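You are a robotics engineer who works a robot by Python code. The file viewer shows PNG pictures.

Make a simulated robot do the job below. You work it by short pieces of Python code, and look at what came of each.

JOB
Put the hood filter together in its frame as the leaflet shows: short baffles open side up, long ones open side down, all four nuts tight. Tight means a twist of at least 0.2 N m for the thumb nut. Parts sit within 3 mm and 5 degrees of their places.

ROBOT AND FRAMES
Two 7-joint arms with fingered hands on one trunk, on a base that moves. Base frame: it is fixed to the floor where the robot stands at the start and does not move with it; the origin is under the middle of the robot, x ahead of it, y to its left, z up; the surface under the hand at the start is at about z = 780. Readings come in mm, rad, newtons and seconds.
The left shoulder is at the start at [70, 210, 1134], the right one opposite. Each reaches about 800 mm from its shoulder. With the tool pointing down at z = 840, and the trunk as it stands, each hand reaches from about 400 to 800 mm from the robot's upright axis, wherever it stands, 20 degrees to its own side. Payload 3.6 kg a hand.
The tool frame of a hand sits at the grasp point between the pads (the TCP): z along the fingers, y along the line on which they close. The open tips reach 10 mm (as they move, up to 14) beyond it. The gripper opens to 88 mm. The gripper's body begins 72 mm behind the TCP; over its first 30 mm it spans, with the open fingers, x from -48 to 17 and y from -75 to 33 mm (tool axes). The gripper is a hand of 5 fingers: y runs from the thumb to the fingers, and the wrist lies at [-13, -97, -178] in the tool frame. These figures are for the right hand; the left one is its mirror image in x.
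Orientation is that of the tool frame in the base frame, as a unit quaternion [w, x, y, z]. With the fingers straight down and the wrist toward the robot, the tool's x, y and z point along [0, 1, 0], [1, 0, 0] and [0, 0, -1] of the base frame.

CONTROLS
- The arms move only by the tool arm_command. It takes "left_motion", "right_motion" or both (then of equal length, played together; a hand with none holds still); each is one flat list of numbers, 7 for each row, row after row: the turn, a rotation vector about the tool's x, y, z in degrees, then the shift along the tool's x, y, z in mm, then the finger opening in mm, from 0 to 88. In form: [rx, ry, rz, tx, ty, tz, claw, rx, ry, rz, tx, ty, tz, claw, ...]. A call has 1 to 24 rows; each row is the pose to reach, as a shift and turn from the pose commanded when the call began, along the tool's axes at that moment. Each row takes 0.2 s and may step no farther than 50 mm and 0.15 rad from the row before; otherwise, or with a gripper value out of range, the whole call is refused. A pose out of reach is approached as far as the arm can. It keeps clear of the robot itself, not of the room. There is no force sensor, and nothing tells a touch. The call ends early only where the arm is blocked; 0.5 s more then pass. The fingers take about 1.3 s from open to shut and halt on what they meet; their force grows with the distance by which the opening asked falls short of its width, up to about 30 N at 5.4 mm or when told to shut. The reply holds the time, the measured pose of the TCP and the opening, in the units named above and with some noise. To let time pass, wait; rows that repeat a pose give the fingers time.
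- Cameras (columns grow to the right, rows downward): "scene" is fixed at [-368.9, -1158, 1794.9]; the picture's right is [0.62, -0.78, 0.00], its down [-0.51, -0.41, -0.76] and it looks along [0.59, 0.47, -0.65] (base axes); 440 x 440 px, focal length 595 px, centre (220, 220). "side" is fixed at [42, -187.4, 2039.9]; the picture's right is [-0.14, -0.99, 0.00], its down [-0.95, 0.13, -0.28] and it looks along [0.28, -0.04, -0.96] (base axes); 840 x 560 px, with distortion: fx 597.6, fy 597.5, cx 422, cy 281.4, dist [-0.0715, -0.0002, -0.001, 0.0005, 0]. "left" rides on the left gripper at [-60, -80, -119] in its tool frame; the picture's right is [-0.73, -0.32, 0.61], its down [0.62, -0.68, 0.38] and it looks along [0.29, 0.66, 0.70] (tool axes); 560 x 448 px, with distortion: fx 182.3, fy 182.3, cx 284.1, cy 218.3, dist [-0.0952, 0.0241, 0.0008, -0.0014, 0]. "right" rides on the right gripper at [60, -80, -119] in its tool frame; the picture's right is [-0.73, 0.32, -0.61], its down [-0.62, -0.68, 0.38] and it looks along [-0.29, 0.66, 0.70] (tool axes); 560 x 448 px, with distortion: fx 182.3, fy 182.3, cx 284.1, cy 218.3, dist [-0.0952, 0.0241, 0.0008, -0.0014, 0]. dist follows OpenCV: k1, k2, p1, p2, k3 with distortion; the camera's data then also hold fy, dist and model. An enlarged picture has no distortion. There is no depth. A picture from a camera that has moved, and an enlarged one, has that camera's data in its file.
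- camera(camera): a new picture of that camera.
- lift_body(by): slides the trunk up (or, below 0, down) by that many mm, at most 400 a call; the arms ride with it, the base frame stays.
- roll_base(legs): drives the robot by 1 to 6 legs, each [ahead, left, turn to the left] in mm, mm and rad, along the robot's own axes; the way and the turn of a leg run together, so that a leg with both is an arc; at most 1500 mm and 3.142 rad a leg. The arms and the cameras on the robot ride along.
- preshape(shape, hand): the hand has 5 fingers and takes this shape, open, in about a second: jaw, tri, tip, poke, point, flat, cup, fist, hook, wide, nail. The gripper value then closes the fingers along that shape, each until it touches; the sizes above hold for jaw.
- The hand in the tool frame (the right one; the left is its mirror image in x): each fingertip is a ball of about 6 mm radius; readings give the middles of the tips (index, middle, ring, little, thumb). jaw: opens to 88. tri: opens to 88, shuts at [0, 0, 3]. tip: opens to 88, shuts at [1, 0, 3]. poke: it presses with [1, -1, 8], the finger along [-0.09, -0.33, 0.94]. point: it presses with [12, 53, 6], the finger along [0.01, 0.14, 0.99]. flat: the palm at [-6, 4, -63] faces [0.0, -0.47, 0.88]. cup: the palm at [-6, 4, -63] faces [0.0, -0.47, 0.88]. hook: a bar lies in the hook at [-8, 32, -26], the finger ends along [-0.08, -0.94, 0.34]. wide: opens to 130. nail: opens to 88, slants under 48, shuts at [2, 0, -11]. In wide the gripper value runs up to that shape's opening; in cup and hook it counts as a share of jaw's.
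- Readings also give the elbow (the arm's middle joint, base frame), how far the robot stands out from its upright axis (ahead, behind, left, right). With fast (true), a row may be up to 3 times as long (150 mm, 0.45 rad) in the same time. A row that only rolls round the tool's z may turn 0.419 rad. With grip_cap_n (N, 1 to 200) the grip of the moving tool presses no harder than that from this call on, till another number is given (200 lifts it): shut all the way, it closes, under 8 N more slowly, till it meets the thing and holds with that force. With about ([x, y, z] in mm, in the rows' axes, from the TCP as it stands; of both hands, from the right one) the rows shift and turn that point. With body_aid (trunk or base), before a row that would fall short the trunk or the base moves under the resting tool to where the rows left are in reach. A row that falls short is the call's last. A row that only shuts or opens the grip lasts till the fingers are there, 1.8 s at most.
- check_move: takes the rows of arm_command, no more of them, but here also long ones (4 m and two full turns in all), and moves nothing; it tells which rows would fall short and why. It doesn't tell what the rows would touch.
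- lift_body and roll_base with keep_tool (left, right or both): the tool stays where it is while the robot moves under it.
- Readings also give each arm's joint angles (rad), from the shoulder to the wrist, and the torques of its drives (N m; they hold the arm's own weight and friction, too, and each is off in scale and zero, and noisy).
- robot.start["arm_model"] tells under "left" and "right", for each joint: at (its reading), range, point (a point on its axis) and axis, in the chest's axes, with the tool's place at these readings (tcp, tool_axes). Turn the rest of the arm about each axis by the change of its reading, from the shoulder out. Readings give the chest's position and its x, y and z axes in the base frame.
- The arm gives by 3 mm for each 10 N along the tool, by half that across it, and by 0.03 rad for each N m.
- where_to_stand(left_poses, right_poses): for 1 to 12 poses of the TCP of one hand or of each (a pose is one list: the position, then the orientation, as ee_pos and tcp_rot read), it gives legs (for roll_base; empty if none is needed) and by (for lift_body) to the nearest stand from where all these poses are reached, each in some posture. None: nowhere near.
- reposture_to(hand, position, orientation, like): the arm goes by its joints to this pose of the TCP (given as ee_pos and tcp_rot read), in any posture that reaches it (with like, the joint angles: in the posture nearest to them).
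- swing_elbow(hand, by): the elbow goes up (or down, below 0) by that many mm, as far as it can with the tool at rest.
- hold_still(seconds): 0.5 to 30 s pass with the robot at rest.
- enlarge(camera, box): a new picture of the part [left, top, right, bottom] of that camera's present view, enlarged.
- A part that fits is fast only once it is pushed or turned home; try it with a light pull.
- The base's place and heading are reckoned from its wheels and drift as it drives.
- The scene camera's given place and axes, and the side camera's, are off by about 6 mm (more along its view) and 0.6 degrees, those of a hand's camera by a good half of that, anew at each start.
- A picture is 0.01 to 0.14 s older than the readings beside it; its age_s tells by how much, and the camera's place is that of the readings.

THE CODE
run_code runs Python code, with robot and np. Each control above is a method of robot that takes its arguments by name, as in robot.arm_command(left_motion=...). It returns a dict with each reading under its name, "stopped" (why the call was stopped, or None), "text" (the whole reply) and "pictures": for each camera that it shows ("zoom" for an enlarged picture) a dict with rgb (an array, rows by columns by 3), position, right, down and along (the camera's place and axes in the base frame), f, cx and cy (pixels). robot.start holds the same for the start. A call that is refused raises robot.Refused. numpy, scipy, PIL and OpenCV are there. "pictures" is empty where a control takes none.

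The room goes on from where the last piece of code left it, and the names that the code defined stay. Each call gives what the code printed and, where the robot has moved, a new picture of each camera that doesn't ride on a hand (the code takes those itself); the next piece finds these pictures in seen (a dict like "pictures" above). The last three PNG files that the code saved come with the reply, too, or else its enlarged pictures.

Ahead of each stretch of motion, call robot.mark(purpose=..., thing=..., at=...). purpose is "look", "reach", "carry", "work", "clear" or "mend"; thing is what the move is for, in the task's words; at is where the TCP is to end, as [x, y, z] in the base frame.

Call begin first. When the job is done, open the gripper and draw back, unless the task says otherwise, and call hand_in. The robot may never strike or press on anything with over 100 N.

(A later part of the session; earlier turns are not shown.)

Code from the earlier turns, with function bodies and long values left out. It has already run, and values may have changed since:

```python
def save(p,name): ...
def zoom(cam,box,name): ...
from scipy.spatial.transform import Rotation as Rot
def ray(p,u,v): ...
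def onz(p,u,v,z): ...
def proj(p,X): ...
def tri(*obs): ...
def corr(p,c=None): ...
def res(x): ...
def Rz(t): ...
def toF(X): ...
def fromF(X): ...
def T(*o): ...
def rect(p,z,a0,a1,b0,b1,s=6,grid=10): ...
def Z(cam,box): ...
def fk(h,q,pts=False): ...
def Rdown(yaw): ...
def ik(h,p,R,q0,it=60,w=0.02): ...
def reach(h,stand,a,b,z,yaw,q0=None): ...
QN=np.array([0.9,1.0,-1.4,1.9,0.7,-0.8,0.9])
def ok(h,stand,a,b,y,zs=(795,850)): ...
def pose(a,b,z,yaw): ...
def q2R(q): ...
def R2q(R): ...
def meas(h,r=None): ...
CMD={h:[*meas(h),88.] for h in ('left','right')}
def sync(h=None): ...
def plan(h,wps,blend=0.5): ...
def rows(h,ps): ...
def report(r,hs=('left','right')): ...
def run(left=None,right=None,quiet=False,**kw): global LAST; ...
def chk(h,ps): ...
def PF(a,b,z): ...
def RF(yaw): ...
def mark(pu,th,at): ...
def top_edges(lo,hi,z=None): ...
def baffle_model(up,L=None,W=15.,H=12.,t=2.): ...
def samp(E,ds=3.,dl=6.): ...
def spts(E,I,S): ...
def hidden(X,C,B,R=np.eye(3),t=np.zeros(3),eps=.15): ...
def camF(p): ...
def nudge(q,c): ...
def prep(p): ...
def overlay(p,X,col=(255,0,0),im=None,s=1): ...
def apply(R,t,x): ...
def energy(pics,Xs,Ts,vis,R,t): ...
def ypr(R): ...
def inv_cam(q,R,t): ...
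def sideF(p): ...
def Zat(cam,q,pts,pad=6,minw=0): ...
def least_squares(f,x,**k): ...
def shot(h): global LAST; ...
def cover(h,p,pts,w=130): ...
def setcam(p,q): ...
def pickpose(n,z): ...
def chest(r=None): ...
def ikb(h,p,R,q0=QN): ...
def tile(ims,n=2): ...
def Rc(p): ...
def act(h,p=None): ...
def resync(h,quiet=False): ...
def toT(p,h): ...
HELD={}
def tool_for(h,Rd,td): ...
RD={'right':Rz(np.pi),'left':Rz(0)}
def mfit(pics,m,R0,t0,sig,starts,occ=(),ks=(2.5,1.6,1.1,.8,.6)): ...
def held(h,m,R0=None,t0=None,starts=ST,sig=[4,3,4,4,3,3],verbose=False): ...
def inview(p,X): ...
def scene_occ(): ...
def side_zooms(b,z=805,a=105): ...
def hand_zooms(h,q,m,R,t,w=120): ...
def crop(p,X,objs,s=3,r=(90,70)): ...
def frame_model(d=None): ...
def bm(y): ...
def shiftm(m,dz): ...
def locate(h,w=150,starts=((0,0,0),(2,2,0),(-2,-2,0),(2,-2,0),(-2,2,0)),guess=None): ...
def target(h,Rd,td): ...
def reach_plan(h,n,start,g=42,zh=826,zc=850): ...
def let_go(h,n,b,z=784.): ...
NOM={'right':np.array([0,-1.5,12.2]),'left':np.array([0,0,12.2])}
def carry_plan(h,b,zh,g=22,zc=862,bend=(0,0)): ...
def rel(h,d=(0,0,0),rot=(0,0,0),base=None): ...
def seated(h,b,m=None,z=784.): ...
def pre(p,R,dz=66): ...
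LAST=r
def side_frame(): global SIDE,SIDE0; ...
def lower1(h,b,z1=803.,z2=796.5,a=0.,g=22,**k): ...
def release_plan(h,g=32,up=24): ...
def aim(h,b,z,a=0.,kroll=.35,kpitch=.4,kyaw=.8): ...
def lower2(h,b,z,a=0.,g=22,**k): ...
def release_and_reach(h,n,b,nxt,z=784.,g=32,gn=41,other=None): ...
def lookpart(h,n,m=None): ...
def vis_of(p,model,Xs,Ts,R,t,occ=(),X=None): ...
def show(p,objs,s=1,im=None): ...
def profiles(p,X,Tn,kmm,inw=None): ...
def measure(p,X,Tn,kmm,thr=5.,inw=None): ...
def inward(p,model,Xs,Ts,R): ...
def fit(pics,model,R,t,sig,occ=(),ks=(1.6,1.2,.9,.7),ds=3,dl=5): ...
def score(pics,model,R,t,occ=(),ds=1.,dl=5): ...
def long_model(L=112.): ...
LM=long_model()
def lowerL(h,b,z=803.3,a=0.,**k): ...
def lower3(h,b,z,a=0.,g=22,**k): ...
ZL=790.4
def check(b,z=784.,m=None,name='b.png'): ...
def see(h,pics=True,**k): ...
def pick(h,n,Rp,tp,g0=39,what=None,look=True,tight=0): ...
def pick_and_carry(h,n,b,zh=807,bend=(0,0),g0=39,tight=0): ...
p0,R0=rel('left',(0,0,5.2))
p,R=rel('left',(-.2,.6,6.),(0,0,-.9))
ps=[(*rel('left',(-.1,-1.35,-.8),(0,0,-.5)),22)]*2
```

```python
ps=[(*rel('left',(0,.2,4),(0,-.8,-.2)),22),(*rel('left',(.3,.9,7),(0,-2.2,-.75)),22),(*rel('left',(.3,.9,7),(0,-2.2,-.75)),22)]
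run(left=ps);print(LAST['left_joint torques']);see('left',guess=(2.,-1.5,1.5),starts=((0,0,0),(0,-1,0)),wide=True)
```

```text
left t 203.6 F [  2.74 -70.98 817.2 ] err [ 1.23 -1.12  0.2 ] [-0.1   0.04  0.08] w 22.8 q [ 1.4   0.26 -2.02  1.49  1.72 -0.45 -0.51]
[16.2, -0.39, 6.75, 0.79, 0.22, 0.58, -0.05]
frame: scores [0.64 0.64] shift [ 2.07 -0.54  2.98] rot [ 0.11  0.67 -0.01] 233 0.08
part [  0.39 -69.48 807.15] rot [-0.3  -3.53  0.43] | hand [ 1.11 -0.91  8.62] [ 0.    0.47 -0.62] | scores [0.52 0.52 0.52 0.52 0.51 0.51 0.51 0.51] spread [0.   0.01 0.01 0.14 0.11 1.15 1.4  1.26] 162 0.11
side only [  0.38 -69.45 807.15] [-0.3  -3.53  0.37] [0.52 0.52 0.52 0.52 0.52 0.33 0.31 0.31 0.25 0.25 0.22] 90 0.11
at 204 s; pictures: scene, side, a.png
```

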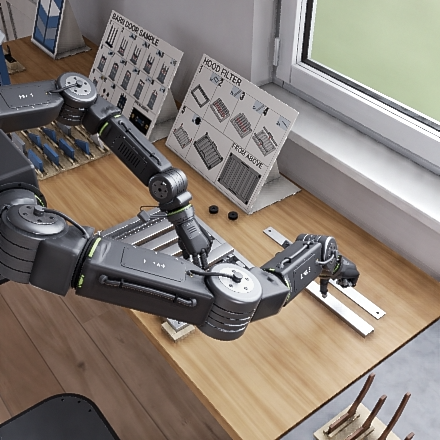

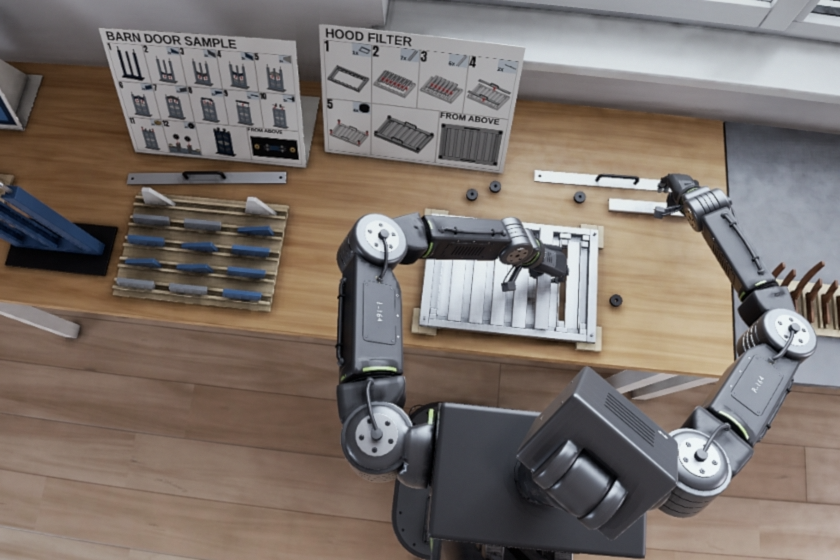

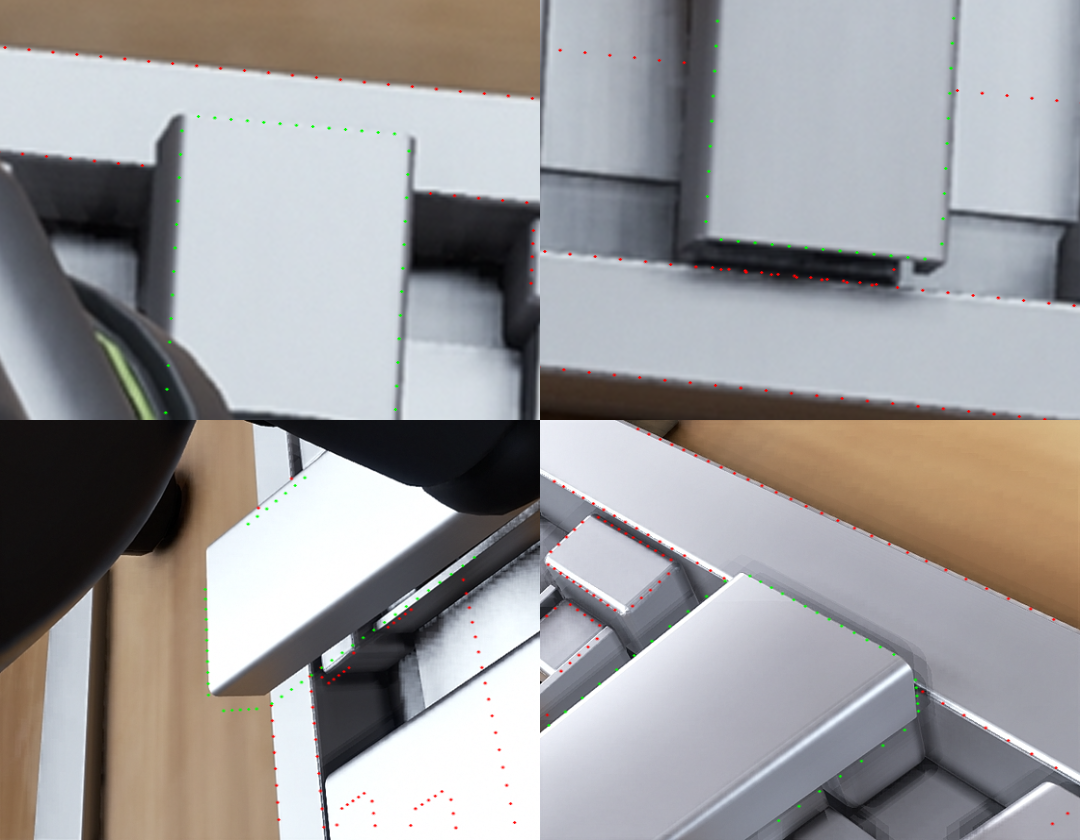

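```python
ps=[(*rel('left',(0,.5,0),(0,0,-.25)),22),(*rel('left',(0,.6,-1),(0,0,-.25)),22),(*rel('left',(0,.6,-2.4),(0,0,-.25)),22),(*rel('left',(0,.6,-3.8),(0,0,-.25)),22)]
run(left=ps);print(LAST['left_joint torques']);see('left',guess=(2.,-1.5,1.5),starts=((0,0,0),(0,-1,0)),wide=True)
```

```text
left t 205.0 F [  1.58 -70.03 813.1 ] err [ 0.19 -0.5  -0.1 ] [-0.09  0.15  0.33] w 23.7 q [ 1.39  0.26 -2.01  1.48  1.72 -0.45 -0.52]
[16.56, -0.95, 6.7, 0.91, 0.13, 0.62, 0.0]
frame: scores [0.69 0.66] shift [ 1.19 -1.33  1.3 ] rot [ 0.07  0.38 -0.09] 228 0.08
part [  0.32 -68.77 803.31] rot [-0.33 -3.93 -0.19] | hand [0.4  0.42 9.08] [-0.01  1.21  0.05] | scores [0.6 0.6 0.6 0.6 0.6 0.6 0.6 0.6] spread [0.   0.04 0.02 0.01 0.02 0.02 0.01 0.01] 207 0.12
side only [  0.44 -68.72 803.31] [-0.32 -3.93  0.06] [0.51 0.51 0.51 0.51 0.51 0.5  0.49 0.49 0.33 0.33 0.32] 91 0.11
at 205 s; pictures: scene, side, a.png
```

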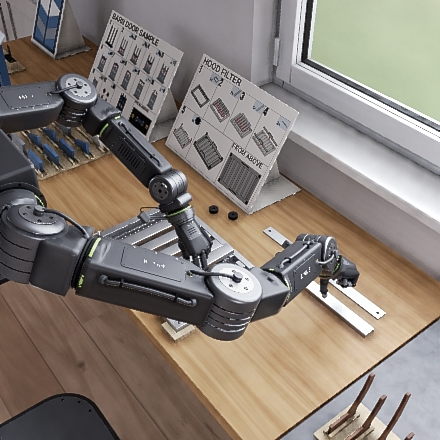

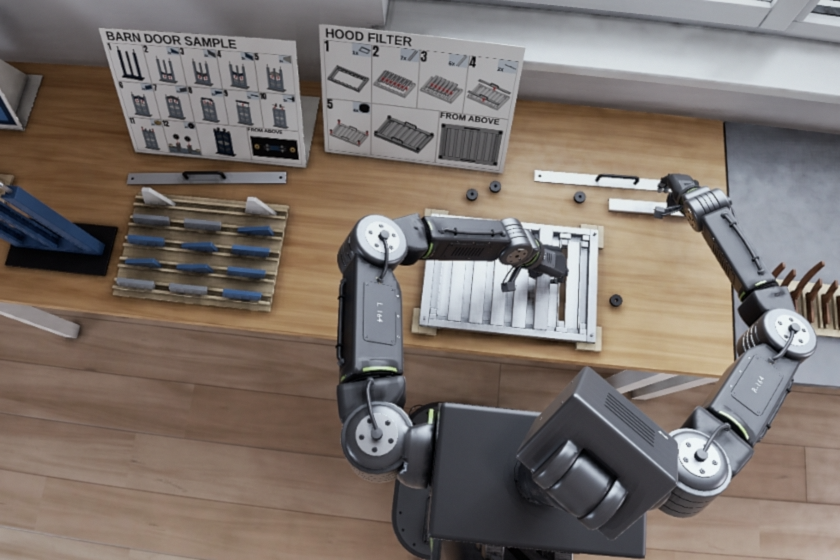

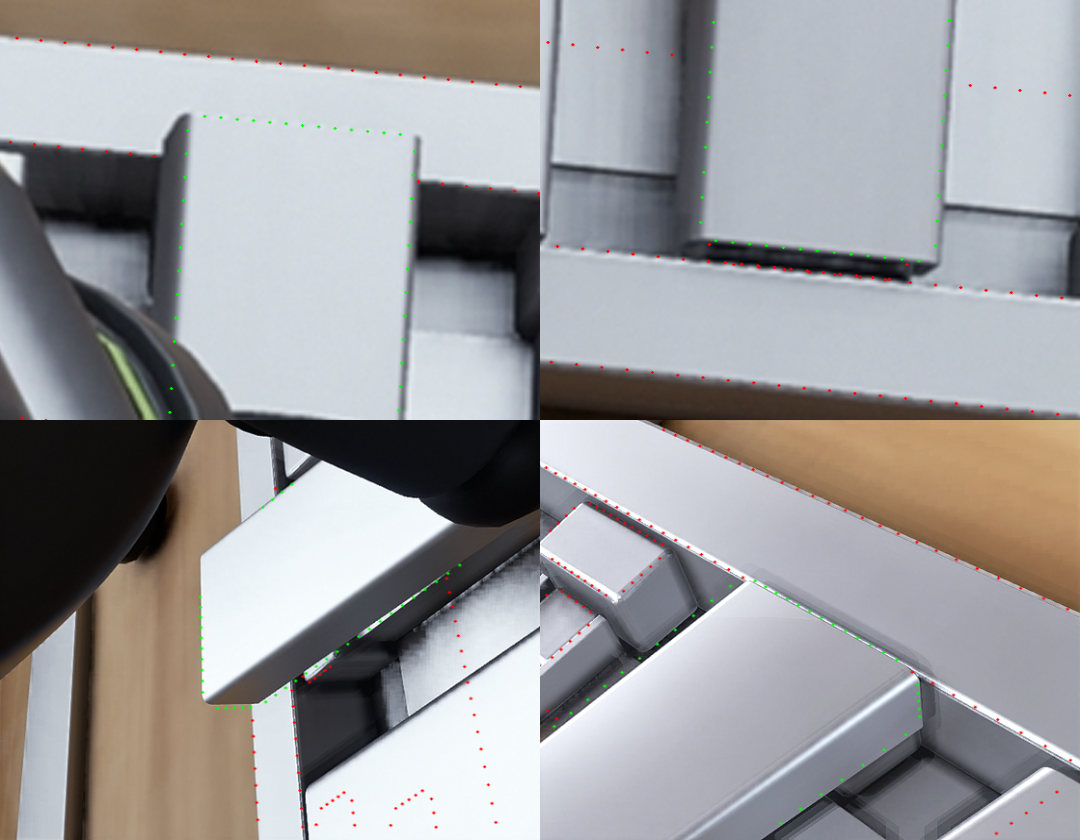

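```python
def pitched(h,pit,b,z,a=.2,roll=-.3,yaw=0.): return target(h,Rot.from_rotvec(np.radians([roll,pit,yaw])).as_matrix()@RD[h],[a,b,z])
ps=[(*pitched('left',pt,-68.9,795.6-112*np.radians(pt),yaw=.05),22) for pt in (-2.9,-1.9)]
run(left=ps);print(LAST['left_joint torques']);see('left',guess=(2.,-1.5,1.5),starts=((0,0,0),(0,-1,0)))
```

```text
left t 206.1 F [  0.9  -70.19 808.6 ] err [-0.53 -0.33 -0.63] [ 0.1   0.06 -0.11] w 22.5 q [ 1.36  0.26 -1.98  1.44  1.78 -0.5  -0.59]
[16.88, -0.3, 6.61, 1.04, 0.18, 0.63, 0.0]
frame: scores [0.64 0.64] shift [ 2.69 -1.8   2.09] rot [ 0.17  0.5  -0.03] 253 0.09
part [ -0.35 -69.6  799.16] rot [ 0.03 -1.37 -0.12] | hand [0.71 0.63 8.99] [ 0.03  0.51 -0.47] | scores [0.64 0.64 0.64 0.64 0.64 0.64 0.64 0.64 0.55] spread [0.   0.01 0.   0.01 0.01 0.01 0.01 0.01 0.84] 231 0.13
side only [ -0.27 -69.19 799.16] [ 0.04 -1.37  0.3 ] [0.59 0.59 0.59 0.59 0.59 0.59 0.58 0.58 0.35 0.35 0.32] 120 0.15
at 206 s; pictures: scene, side, a.png
```

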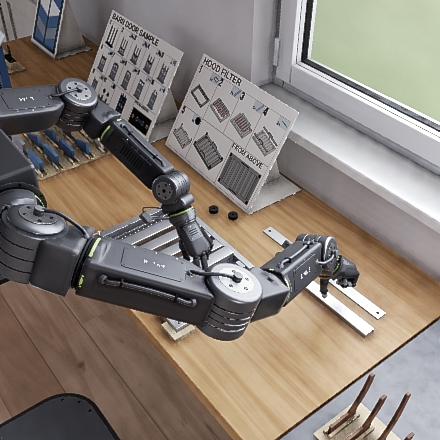

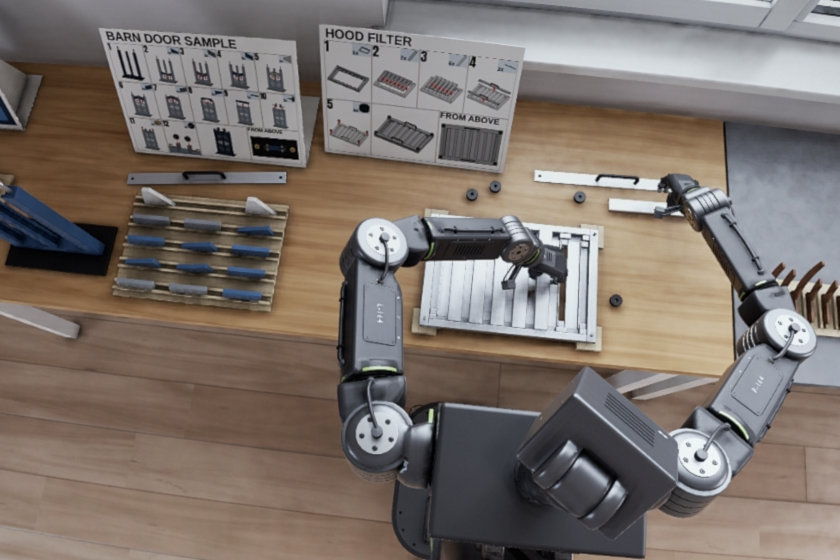

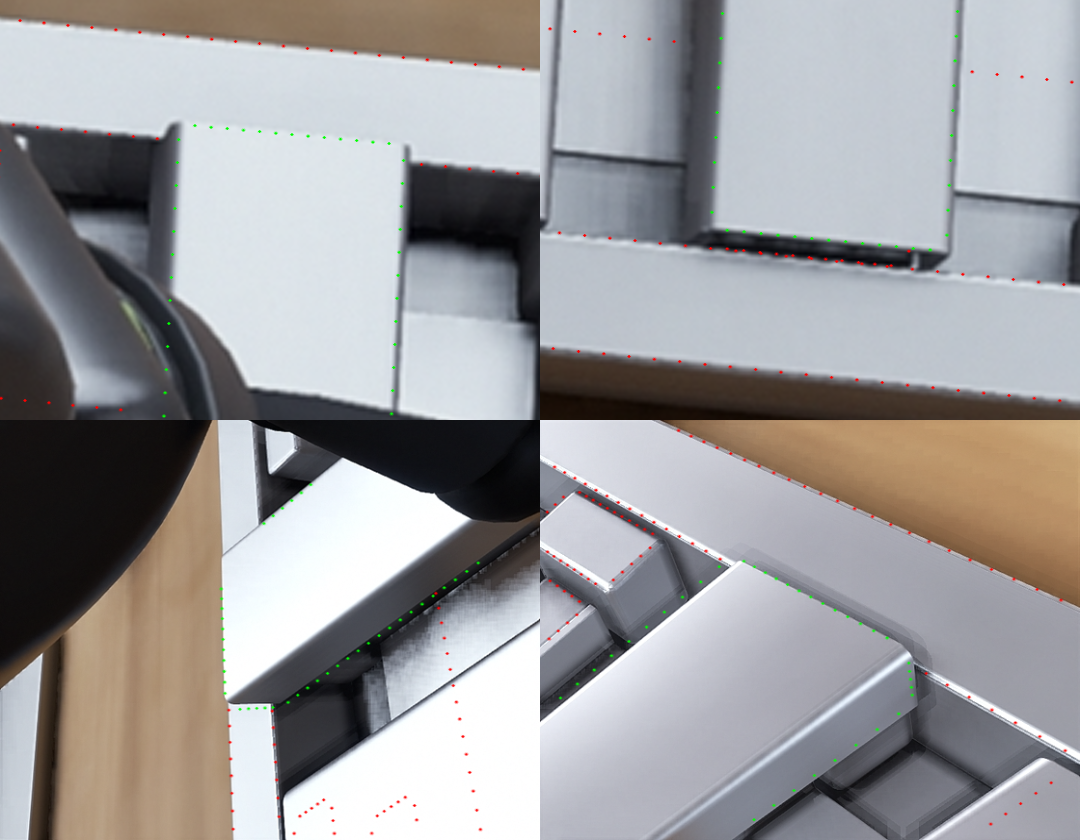

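```python
ps=[(*rel('left',(.2*s,.1*s,-3.9*s),(0,1.3*s,0)),22) for s in (.3,.6,1)]
run(left=ps);print(LAST['left_joint torques']);see('left',guess=(2.,-1.5,1.5),starts=((0,0,0),(0,-1,0)))
```

```text
left t 207.3 F [  2.43 -70.13 805.5 ] err [ 0.75 -0.68  0.17] [-0.05  0.05 -0.11] w 23.4 q [ 1.33  0.26 -1.95  1.41  1.81 -0.52 -0.64]
[16.12, -0.35, 6.54, 1.23, 0.2, 0.57, 0.01]
frame: scores [0.6  0.59] shift [ 3.04 -1.65  2.29] rot [ 0.05  0.49 -0.15] 255 0.09
part [ -0.4  -69.02 795.77] rot [-0.18 -0.22 -0.14] | hand [0.83 0.09 8.89] [ 0.03  0.53 -0.36] | scores [0.58 0.58 0.58 0.58 0.58 0.58 0.57 0.57 0.52] spread [0.   0.01 0.03 0.03 0.03 0.03 0.04 0.05 0.72] 218 0.14
side only [ -0.33 -69.   795.77] [-0.18 -0.22 -0.11] [0.59 0.59 0.59 0.59 0.59 0.59 0.53 0.52 0.37 0.37 0.31] 108 0.1
at 207 s; pictures: scene, side, a.png
```

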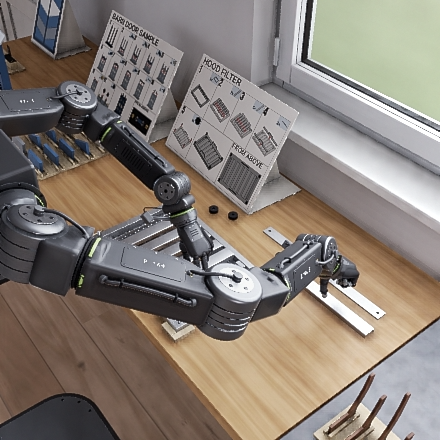

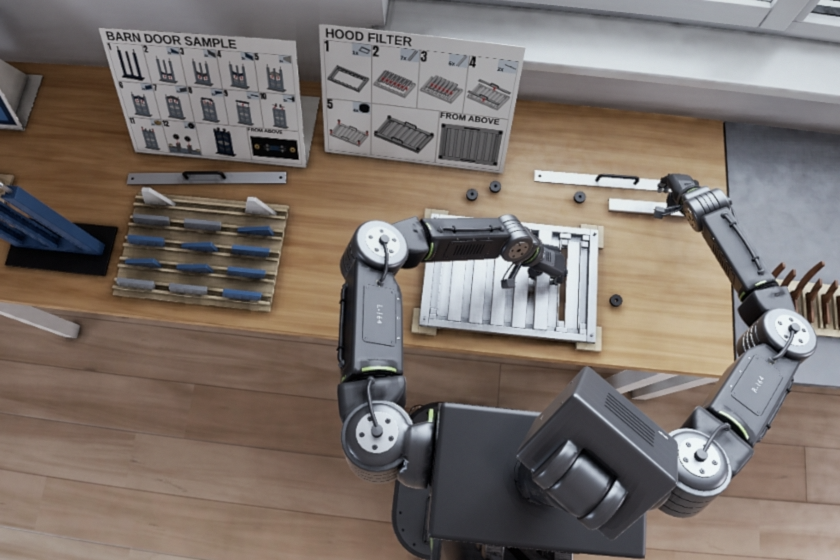

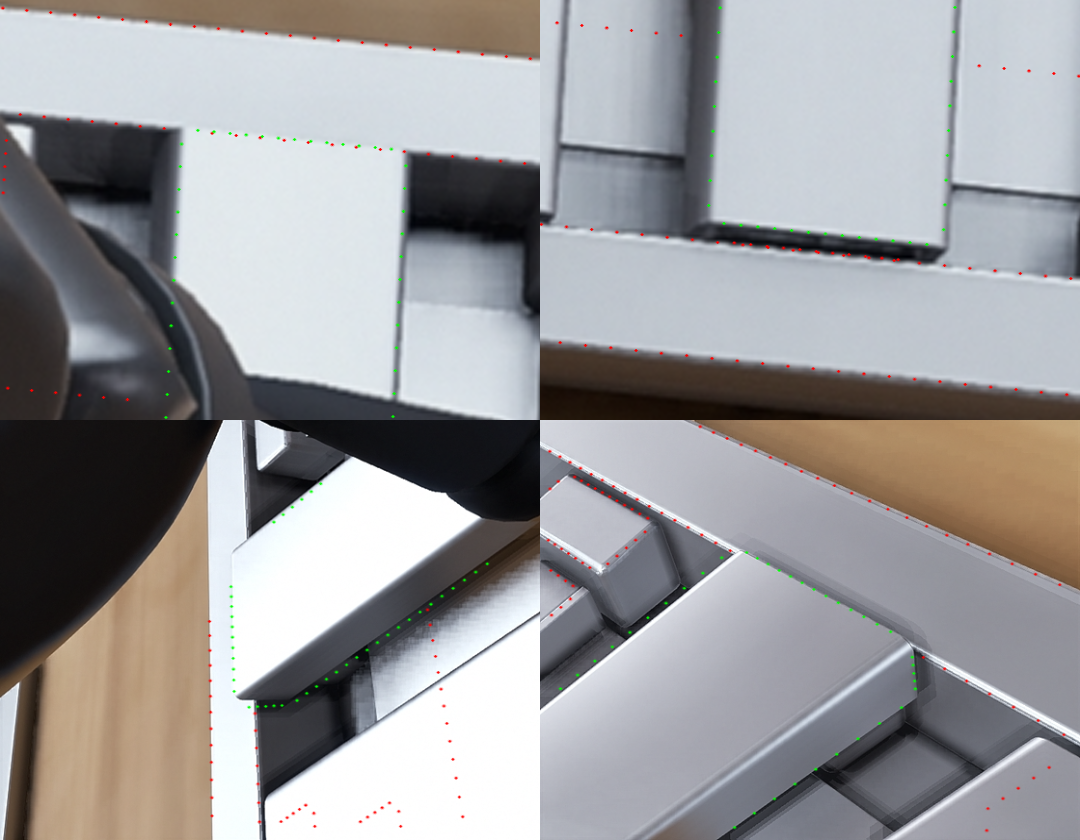

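```python
def okp(h,stand,a,b,y,z):
    best=-9
    for q0 in (QN,np.array([0.9,.8,-1.4,1.9,1.3,-.8,-.5]),np.array([1.5,.3,-2.,1.9,.8,-1.1,1.9])):
        q,e,mg,el=reach(h,stand,a,b,z,y,q0);v=mg if e<.5 else -e/100;best=max(best,v)
        if v>.25:break
    return best
print('barN,barF right | left | bar1 bar2')
for st in [(-460,0,0,1200),(-500,0,0,1200),(-500,0,0,1250),(-460,60,0,1200),(-500,100,0,1200),(-460,200,0,1200),(-440,200,0,1200),(-460,260,0,1200),(-500,-80,0,1200)]:
    print(st,np.array([min(okp(h,st,a,0,0,z) for z in (825,860)) for h in ('right','left') for a in (-114,114)]),np.array([min(okp('right',st,256,-229,0,z) for z in (810,860)),min(okp('left',st,165,722,4,z) for z in (810,890))]))
ys=np.arange(-60,181,20);print('yaw',ys)
for st in [(-460,0,0,1200),(-500,0,0,1200),(-520,0,0,1200),(-500,0,0,1250)]:
    for a in (114,-114): print(st,a,np.array([okp('right',st,a,-178,y,815) for y in ys]))
```

```text
barN,barF right | left | bar1 bar2
(-460, 0, 0, 1200) [0.08 0.31 0.08 0.31] [ 0.5  -2.02]
(-500, 0, 0, 1200) [0.09 0.36 0.09 0.35] [-0.56 -1.97]
(-500, 0, 0, 1250) [0.09 0.39 0.09 0.39] [-0.72 -2.79]
(-460, 60, 0, 1200) [0.03 0.33 0.08 0.3 ] [ 0.34 -1.44]
(-500, 100, 0, 1200) [0.07 0.39 0.12 0.24] [-0.97 -1.61]
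(-460, 200, 0, 1200) [ 0.01  0.42 -0.24 -0.78] [-0.71  0.39]
(-440, 200, 0, 1200) [-0.3   0.4  -0.45 -0.63] [-0.42  0.67]
(-460, 260, 0, 1200) [ 0.04  0.49 -1.13 -3.55] [-1.27  0.65]
(-500, -80, 0, 1200) [0.12 0.33 0.06 0.38] [-0.38 -2.63]
yaw [-60 -40 -20   0  20  40  60  80 100 120 140 160 180]
(-460, 0, 0, 1200) 114 [ 0.12  0.18  0.29  0.44  0.62  0.72  0.6   0.4   0.2  -0.32 -0.79 -1.23 -1.42]
(-460, 0, 0, 1200) -114 [-0.32  0.05  0.1   0.11  0.16  0.22  0.31  0.42  0.53  0.39  0.28  0.2   0.14]
(-500, 0, 0, 1200) 114 [ 0.15  0.23  0.34  0.49  0.66  0.71  0.53  0.31 -0.18 -0.61 -0.85 -1.37 -1.25]
(-500, 0, 0, 1200) -114 [0.   0.02 0.   0.18 0.27 0.34 0.44 0.56 0.48 0.35 0.25 0.16 0.11]
(-520, 0, 0, 1200) 114 [ 0.16  0.25  0.37  0.51  0.67  0.69  0.49 -0.02 -0.4  -0.83 -1.18 -1.54 -1.65]
(-520, 0, 0, 1200) -114 [0.   0.   0.04 0.22 0.33 0.4  0.5  0.63 0.46 0.33 0.23 0.14 0.08]
(-500, 0, 0, 1250) 114 [ 0.18  0.27  0.38  0.57  0.76  0.78  0.55 -0.03 -0.4  -0.77 -1.06 -1.24 -1.47]
(-500, 0, 0, 1250) -114 [0.02 0.12 0.2  0.25 0.41 0.47 0.57 0.69 0.52 0.37 0.27 0.19 0.12]
at 207 s; pictures: none, as the robot has not moved
```

```python
rp=release_plan('left',32)
keep=CMD['left'];CMD['left']=list(rp[-1]);p0,R0,_=rp[-1];pp,Rr=PF(150,470,905),RF(4)
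ps=plan('left',[(p0+[0,0,20],R0,34,30),(pp,Rr,34,46)],blend=.6);CMD['left']=keep;chk('left',rp+ps)
mark('clear','long baffle',pp);run(left=rp[:1],quiet=True);let_go('left','L5',-69,ZL);run(left=rp[1:]+ps);resync('left');resync('right')
check(-69,ZL,LM)
Rp,tp,ims=lookpart('right','L6');save(tile(ims),'a.png')
for st in [(-490,-60,0,1200),(-490,-120,0,1200),(-500,-60,0,1230),(-480,-40,0,1230),(-510,-180,0,1200)]:
    print(st,'barN L',[round(okp('left',st,-114,0,0,z),2) for z in (825,860)],'nuts',np.array([okp('left',st,189,100,-30,795),okp('left',st,214,48,-30,795),okp('right',st,209,-146,20,795),okp('right',st,-28,-233,40,795)]))
    for h,sg in (('right',1),('left',-1)):
        for a in (114,-114): print('   ',h,a,np.array([okp(h,st,a,-178*sg,y*sg,815) for y in ys]))
```

```text
left 17 every row is in reach
left fingertips at the last pose, as now bent (base frame): [[662.0, -16.0, 901.0], [665.0, -2.0, 902.0], [645.0, 15.0, 960.0], [645.0, 25.0, 964.0], [626.0, -3.0, 903.0]]
left t 212.8 F [149.24 471.22 903.3 ] err [-0.45  1.37 -1.7 ] [-0.16  0.01 -0.02] w 32.2 q [ 1.63  1.09 -2.1   1.22  1.58 -0.5   0.3 ]
left actual F [148.9  471.79 904.78] off [-1.1   1.79 -0.22] [-0.03 -0.01  0.06]
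right actual F [ 200.87 -324.75  833.56] off [0.28 0.33 0.35] [-0.02 -0.02  0.01]
lies at [ -0.14 -68.89 790.4 ] [-0.02 -0.    0.  ] score 0.89 0.14
L6 seen [ 200.48 -326.43  780.69] [91.3  0.   0. ] d [ 1.25 -0.59 -0.11] 104 0.03 scores [0.73 0.73 0.73 0.73 0.73 0.73 0.73 0.73 0.73] spread [0.   0.01 0.   0.   0.   0.01 0.01 0.01 0.01]
(-490, -60, 0, 1200) barN L [np.float64(0.05), np.float64(0.07)] nuts [ 0.69 -0.05  0.43  0.64]
    right 114 [ 0.12  0.19  0.29  0.42  0.58  0.69  0.59  0.39 -0.02 -0.43 -0.87 -1.28 -1.18]
    right -114 [-0.29  0.01  0.07  0.06  0.25  0.3   0.38  0.5   0.53  0.4   0.29  0.2   0.14]
    left 114 [ 0.16  0.25  0.37  0.54  0.71  0.7   0.49  0.27 -0.18 -0.56 -1.05 -1.05 -1.6 ]
    left -114 [-0.01 -0.06  0.06  0.22  0.27  0.35  0.46  0.58  0.45  0.31  0.21  0.14  0.09]
(-490, -120, 0, 1200) barN L [np.float64(0.05), np.float64(0.05)] nuts [ 0.63 -0.03 -0.1   0.63]
    right 114 [ 0.09  0.18  0.27  0.39  0.54  0.66  0.62  0.42 -0.05 -0.45 -0.9  -1.17 -1.55]
    right -114 [-0.27  0.02  0.06  0.05  0.19  0.33  0.41  0.51  0.54  0.42  0.32  0.22  0.14]
    left 114 [ 0.19  0.29  0.44  0.63  0.76  0.65  0.41  0.13 -0.39 -0.79 -1.16 -1.09 -1.65]
    left -114 [-0.05  0.    0.23  0.27  0.34  0.44  0.56  0.62  0.38  0.26  0.16  0.09  0.05]
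(-500, -60, 0, 1230) barN L [np.float64(0.14), np.float64(0.07)] nuts [-0.01 -0.66 -0.33  0.76]
    right 114 [ 0.14  0.22  0.33  0.47  0.65  0.74  0.6   0.36 -0.27 -0.65 -1.04 -1.38 -1.54]
    right -114 [-0.14  0.05  0.13  0.1   0.35  0.41  0.49  0.61  0.54  0.4   0.29  0.2   0.13]
    left 114 [ 0.19  0.28  0.41  0.6   0.77  0.73  0.47 -0.04 -0.41 -0.73 -1.13 -1.36 -1.36]
    left -114 [0.02 0.1  0.1  0.33 0.38 0.46 0.57 0.69 0.45 0.32 0.22 0.15 0.09]
(-480, -40, 0, 1230) barN L [np.float64(0.14), np.float64(0.05)] nuts [ 0.64 -0.25  0.41  0.69]
    right 114 [ 0.14  0.21  0.31  0.46  0.65  0.75  0.62  0.39 -0.04 -0.43 -0.78 -1.12 -1.37]
    right -114 [-0.24  0.07  0.15  0.18  0.3   0.35  0.43  0.54  0.56  0.41  0.3   0.22  0.15]
    left 114 [ 0.16  0.24  0.37  0.55  0.74  0.77  0.54  0.32 -0.14 -0.54 -0.91 -0.93 -1.39]
    left -114 [0.01 0.11 0.16 0.27 0.31 0.38 0.48 0.6  0.51 0.36 0.26 0.18 0.12]
(-510, -180, 0, 1200) barN L [np.float64(0.19), np.float64(0.16)] nuts [-0.24 -0.57 -0.47  0.57]
    right 114 [-0.47  0.17  0.28  0.4   0.54  0.63  0.57  0.24 -0.4  -0.78 -1.11 -1.6  -1.77]
    right -114 [0.03 0.06 0.07 0.1  0.19 0.37 0.53 0.59 0.53 0.42 0.31 0.2  0.1 ]
    left 114 [ 0.26  0.38  0.54  0.73  0.75  0.52 -0.06 -0.43 -0.86 -1.22 -1.48 -1.62 -1.77]
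    left -114 [0.01 0.16 0.36 0.42 0.51 0.63 0.76 0.45 0.28 0.17 0.08 0.03 0.  ]
at 213 s; pictures: scene, side, b.png, a.png
```

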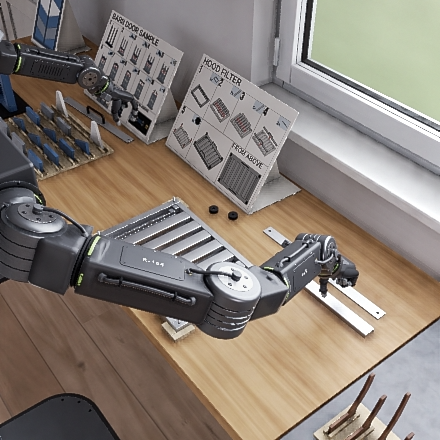

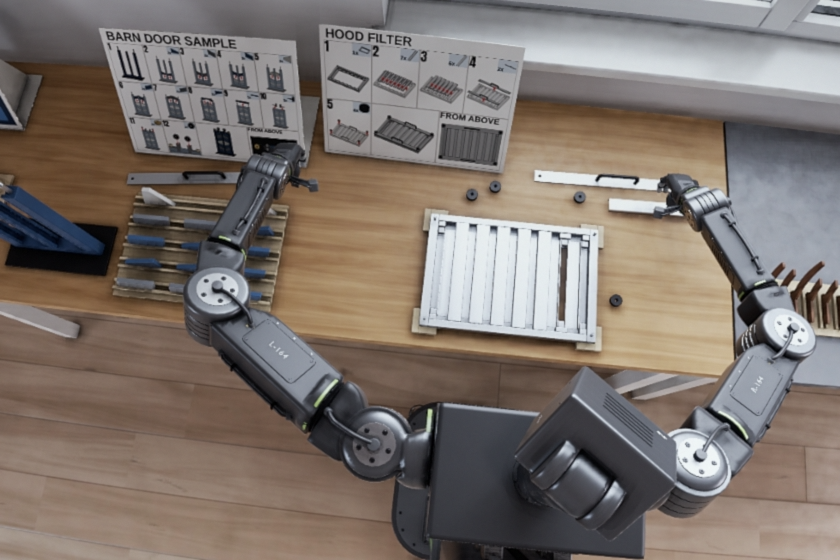

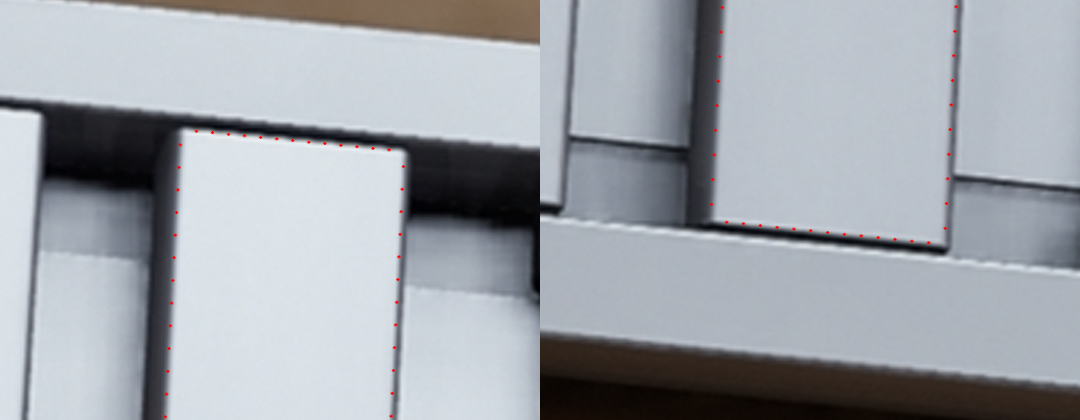

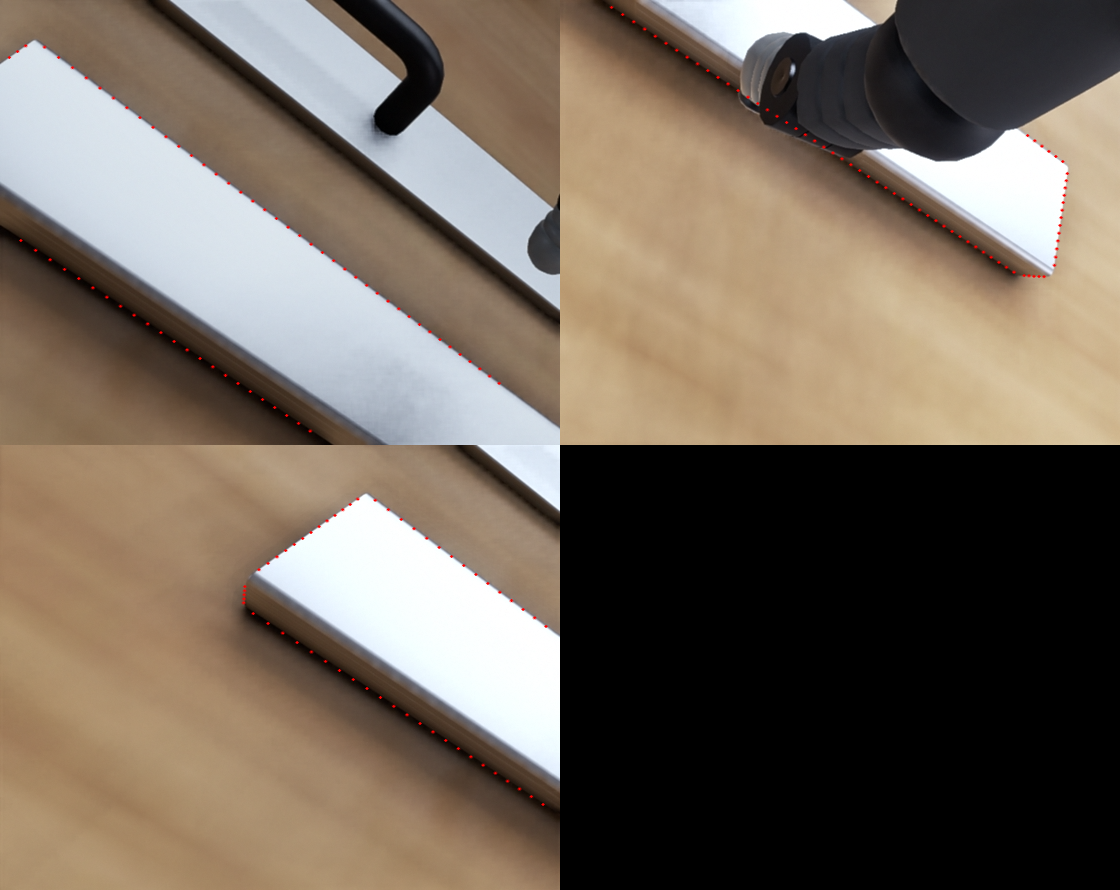

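```python
import inspect
NOM['right'][2]=12.0
pick_and_carry('right','L6',-115,zh=808)
```

```text
right t 215.4 F [ 199.33 -326.36  791.3 ] err [-1.88  0.52 -1.39] [ 0.05  0.48 -0.16] w 21.4 q [ 1.07  0.7  -1.44  0.95  1.1  -0.58  0.42]
[[7.0, 17.2, 2.8], [-7.5, 17.5, 2.5], [-21.1, -5.7, -51.2], [-30.3, -6.7, -56.0], [0.5, -20.0, 1.9]]
in hand 0.783 [-0.34 -2.06 10.43] rot [-0.02 -0.07  0.05] 91 0.05
in hand 0.782 [-0.36 -2.08 10.41] rot [-0.02 -0.05  0.04] 91 0.06
in hand 0.782 [-0.35 -2.07 10.42] rot [-0.02 -0.06  0.04] 91 0.05
right t 219.3 F [  -1.66 -114.69  818.3 ] err [-1.66 -0.57 -0.53] [0.01 0.22 0.  ] w 23.4 q [ 1.04  0.82 -1.5   1.68  1.69 -0.83 -0.94]
right actual F [  -0.15 -114.8   818.25] off [ 0.03 -1.06 -0.58] [-0.07  0.29 -0.16]
[[7.9, 16.8, 3.4], [-8.3, 17.3, 4.2], [-21.1, -2.2, -55.3], [-30.3, -5.3, -59.4], [1.4, -20.4, 2.0]]
frame: scores [0.7  0.7  0.68 0.68 0.67] shift [-0.4  -2.22 -0.23] rot [-0.05  0.01 -0.26] 479 0.18
part [   0.6  -115.08  807.45] rot [-0.02  0.33 -0.75] | hand [ 0.25 -2.48 10.93] [0.01 0.85 0.75] | scores [0.68 0.68 0.68 0.68 0.68 0.68 0.68 0.68 0.68] spread [0.   0.   0.01 0.01 0.01 0.01 0.01 0.01 0.01] 234 0.04
side only [   0.53 -115.06  807.45] [-0.02  0.33 -0.72] [0.61 0.61 0.61 0.61 0.61 0.34 0.34 0.34 0.32 0.32 0.32] 115 0.05
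at 219 s; pictures: scene, side, c.png, a.png
```

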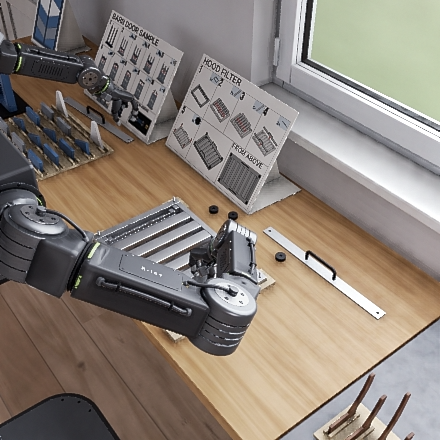

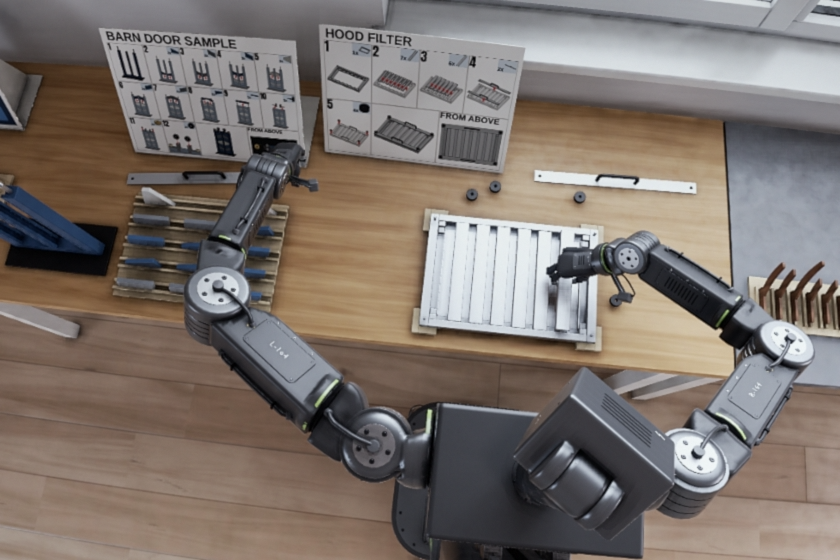

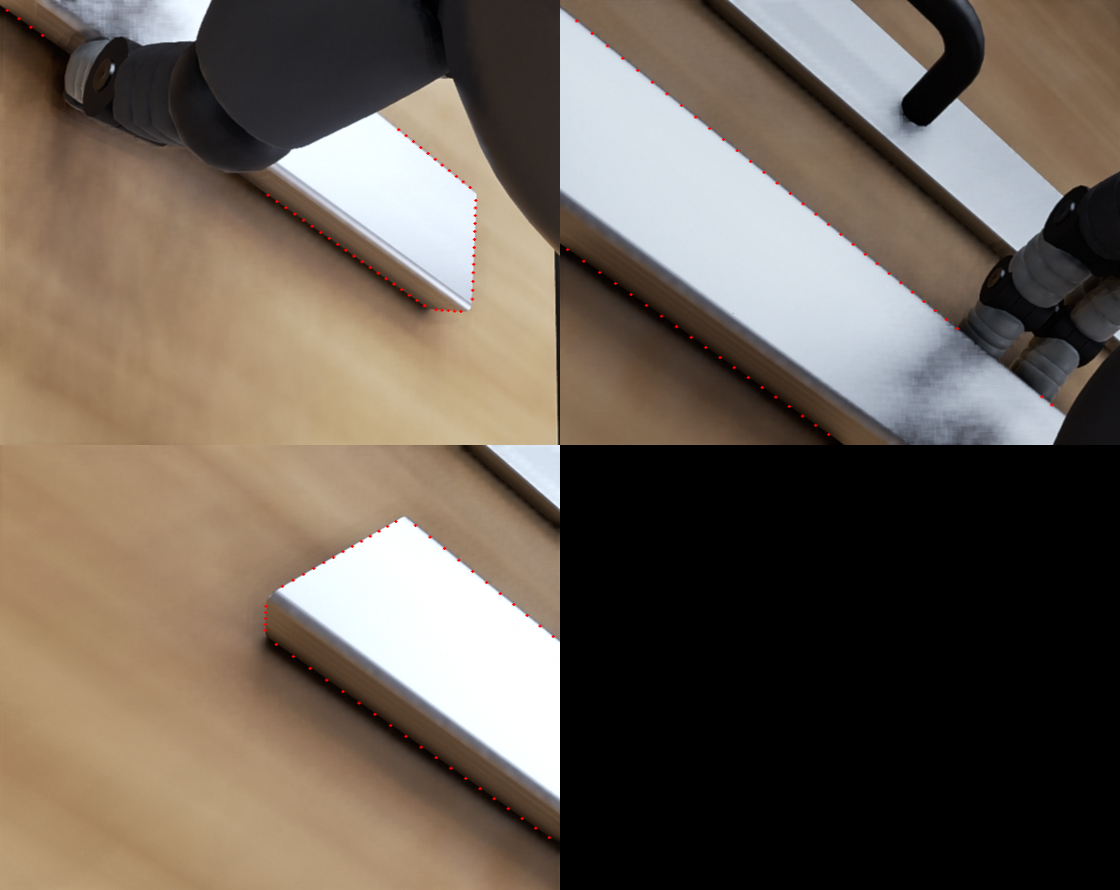

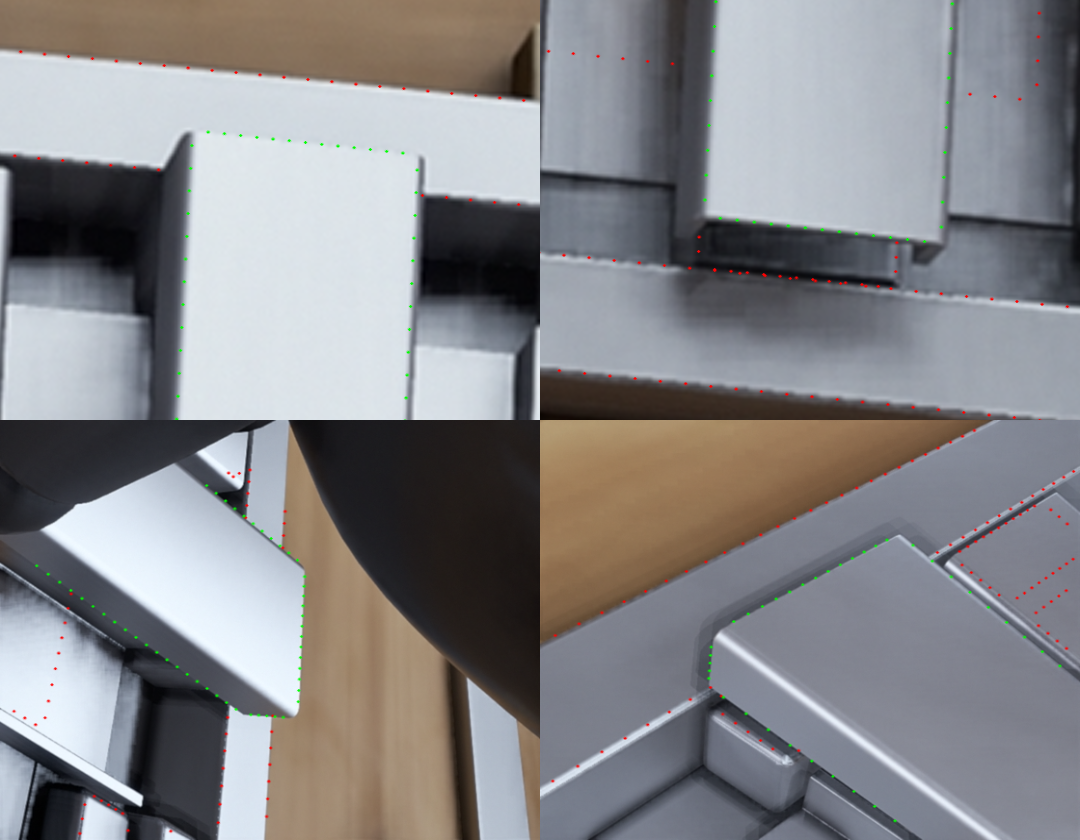

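```python
lowerL('right',-115.,z=803.5,kyaw=.7,kpitch=.6)
```

```text
right t 221.2 F [  -3.68 -115.7   815.5 ] err [-3.07 -0.23  1.2 ] [0.04 0.12 0.  ] w 23.1 q [ 1.04  0.81 -1.5   1.67  1.7  -0.83 -0.95]
frame: scores [0.69 0.69 0.69 0.68 0.68] shift [ 0.42 -0.49 -0.98] rot [-0.05 -0.03 -0.15] 452 0.17
part [  -0.41 -115.99  804.01] rot [-0.07  0.41  0.61] | hand [ 0.22 -2.96 11.09] [-0.01  0.93 -0.17] | scores [0.71 0.71 0.71 0.71 0.71 0.71 0.71 0.71 0.71] spread [0.   0.   0.   0.01 0.   0.01 0.01 0.   0.  ] 264 0.03
side only [  -0.38 -115.98  804.01] [-0.07  0.41  0.59] [0.63 0.63 0.63 0.63 0.63 0.63 0.34 0.34 0.34 0.34 0.28] 115 0.05
at 221 s; pictures: scene, side, a.png
```

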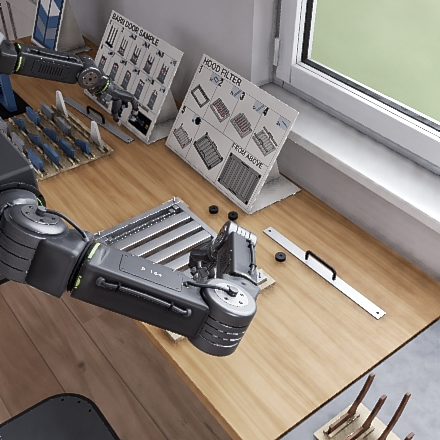

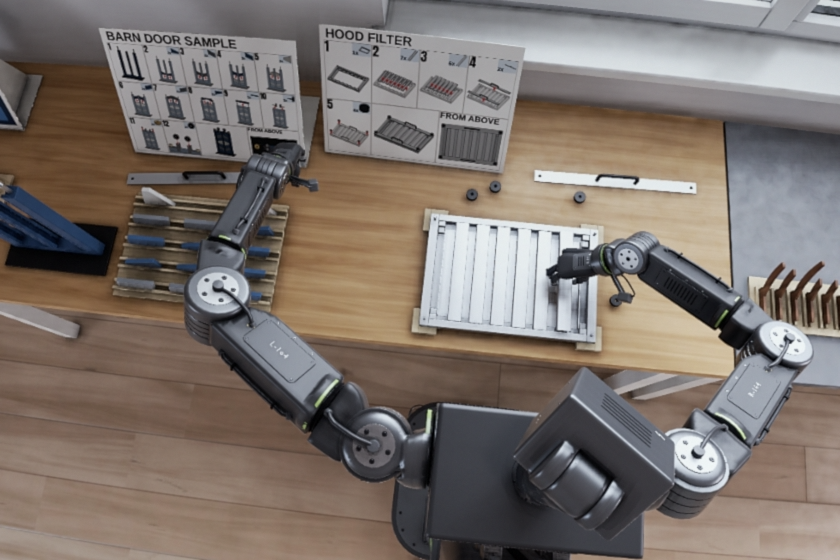

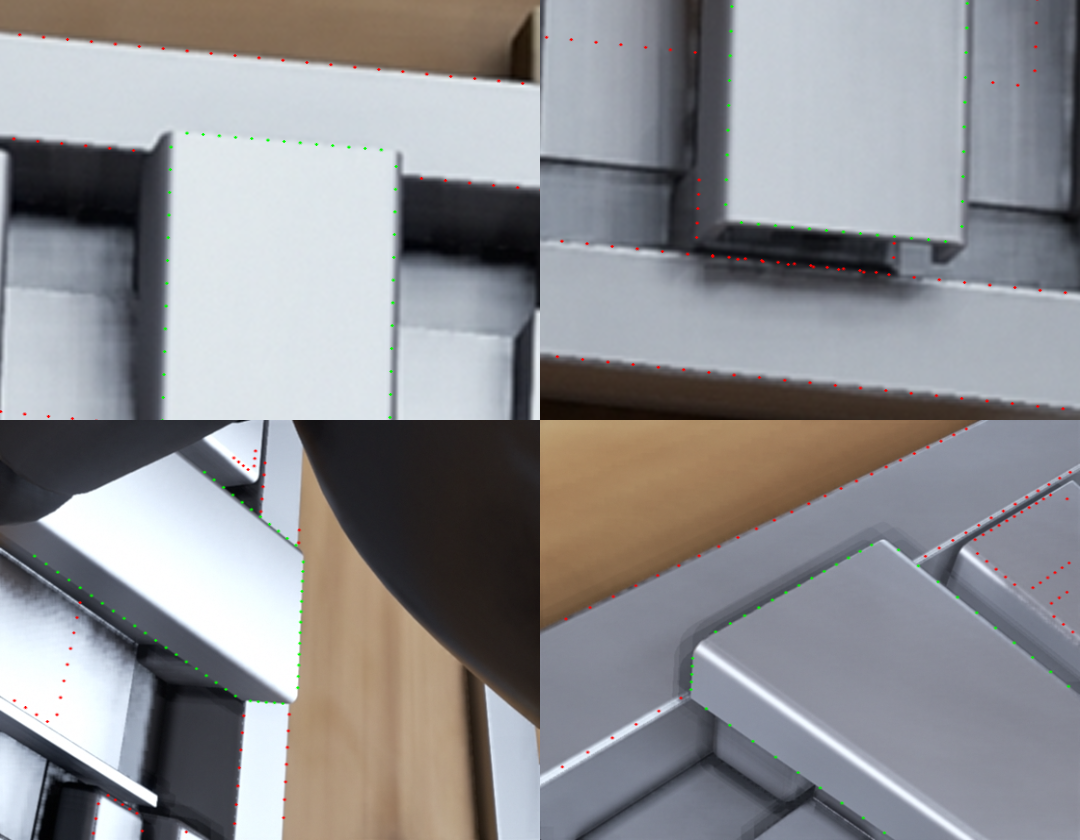

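```python
lower3('right',-115.2,801.3,a=-.1,kyaw=.5,kpitch=.5)
```

```text
[10.8, 2.34, 3.9, 1.21, 0.29, 0.23, -0.02]
right t 222.9 F [  -2.07 -114.69  813.4 ] err [-1.7  -0.33  1.81] [ 0.15 -0.15  0.41] w 22.3 q [ 1.03  0.81 -1.51  1.67  1.68 -0.82 -0.95]
[10.53, 2.59, 3.85, 1.17, 0.31, 0.23, -0.04]
frame: scores [0.7  0.67 0.67 0.61 0.58] shift [-0.55 -2.26 -0.85] rot [-0.06 -0.03 -0.25] 475 0.18
part [  -0.12 -115.05  801.06] rot [-0.   -0.21  0.72] | hand [ 0.09 -2.64 11.32] [-0.    0.93 -0.26] | scores [0.71 0.71 0.71 0.71 0.71 0.71 0.71 0.71 0.71] spread [0.   0.01 0.   0.01 0.01 0.01 0.01 0.01 0.01] 232 0.03
side only [  -0.12 -115.04  801.06] [-0.   -0.21  0.71] [0.62 0.62 0.62 0.62 0.62 0.34 0.34 0.34 0.34 0.33 0.33] 115 0.04
at 223 s; pictures: scene, side, a.png
```

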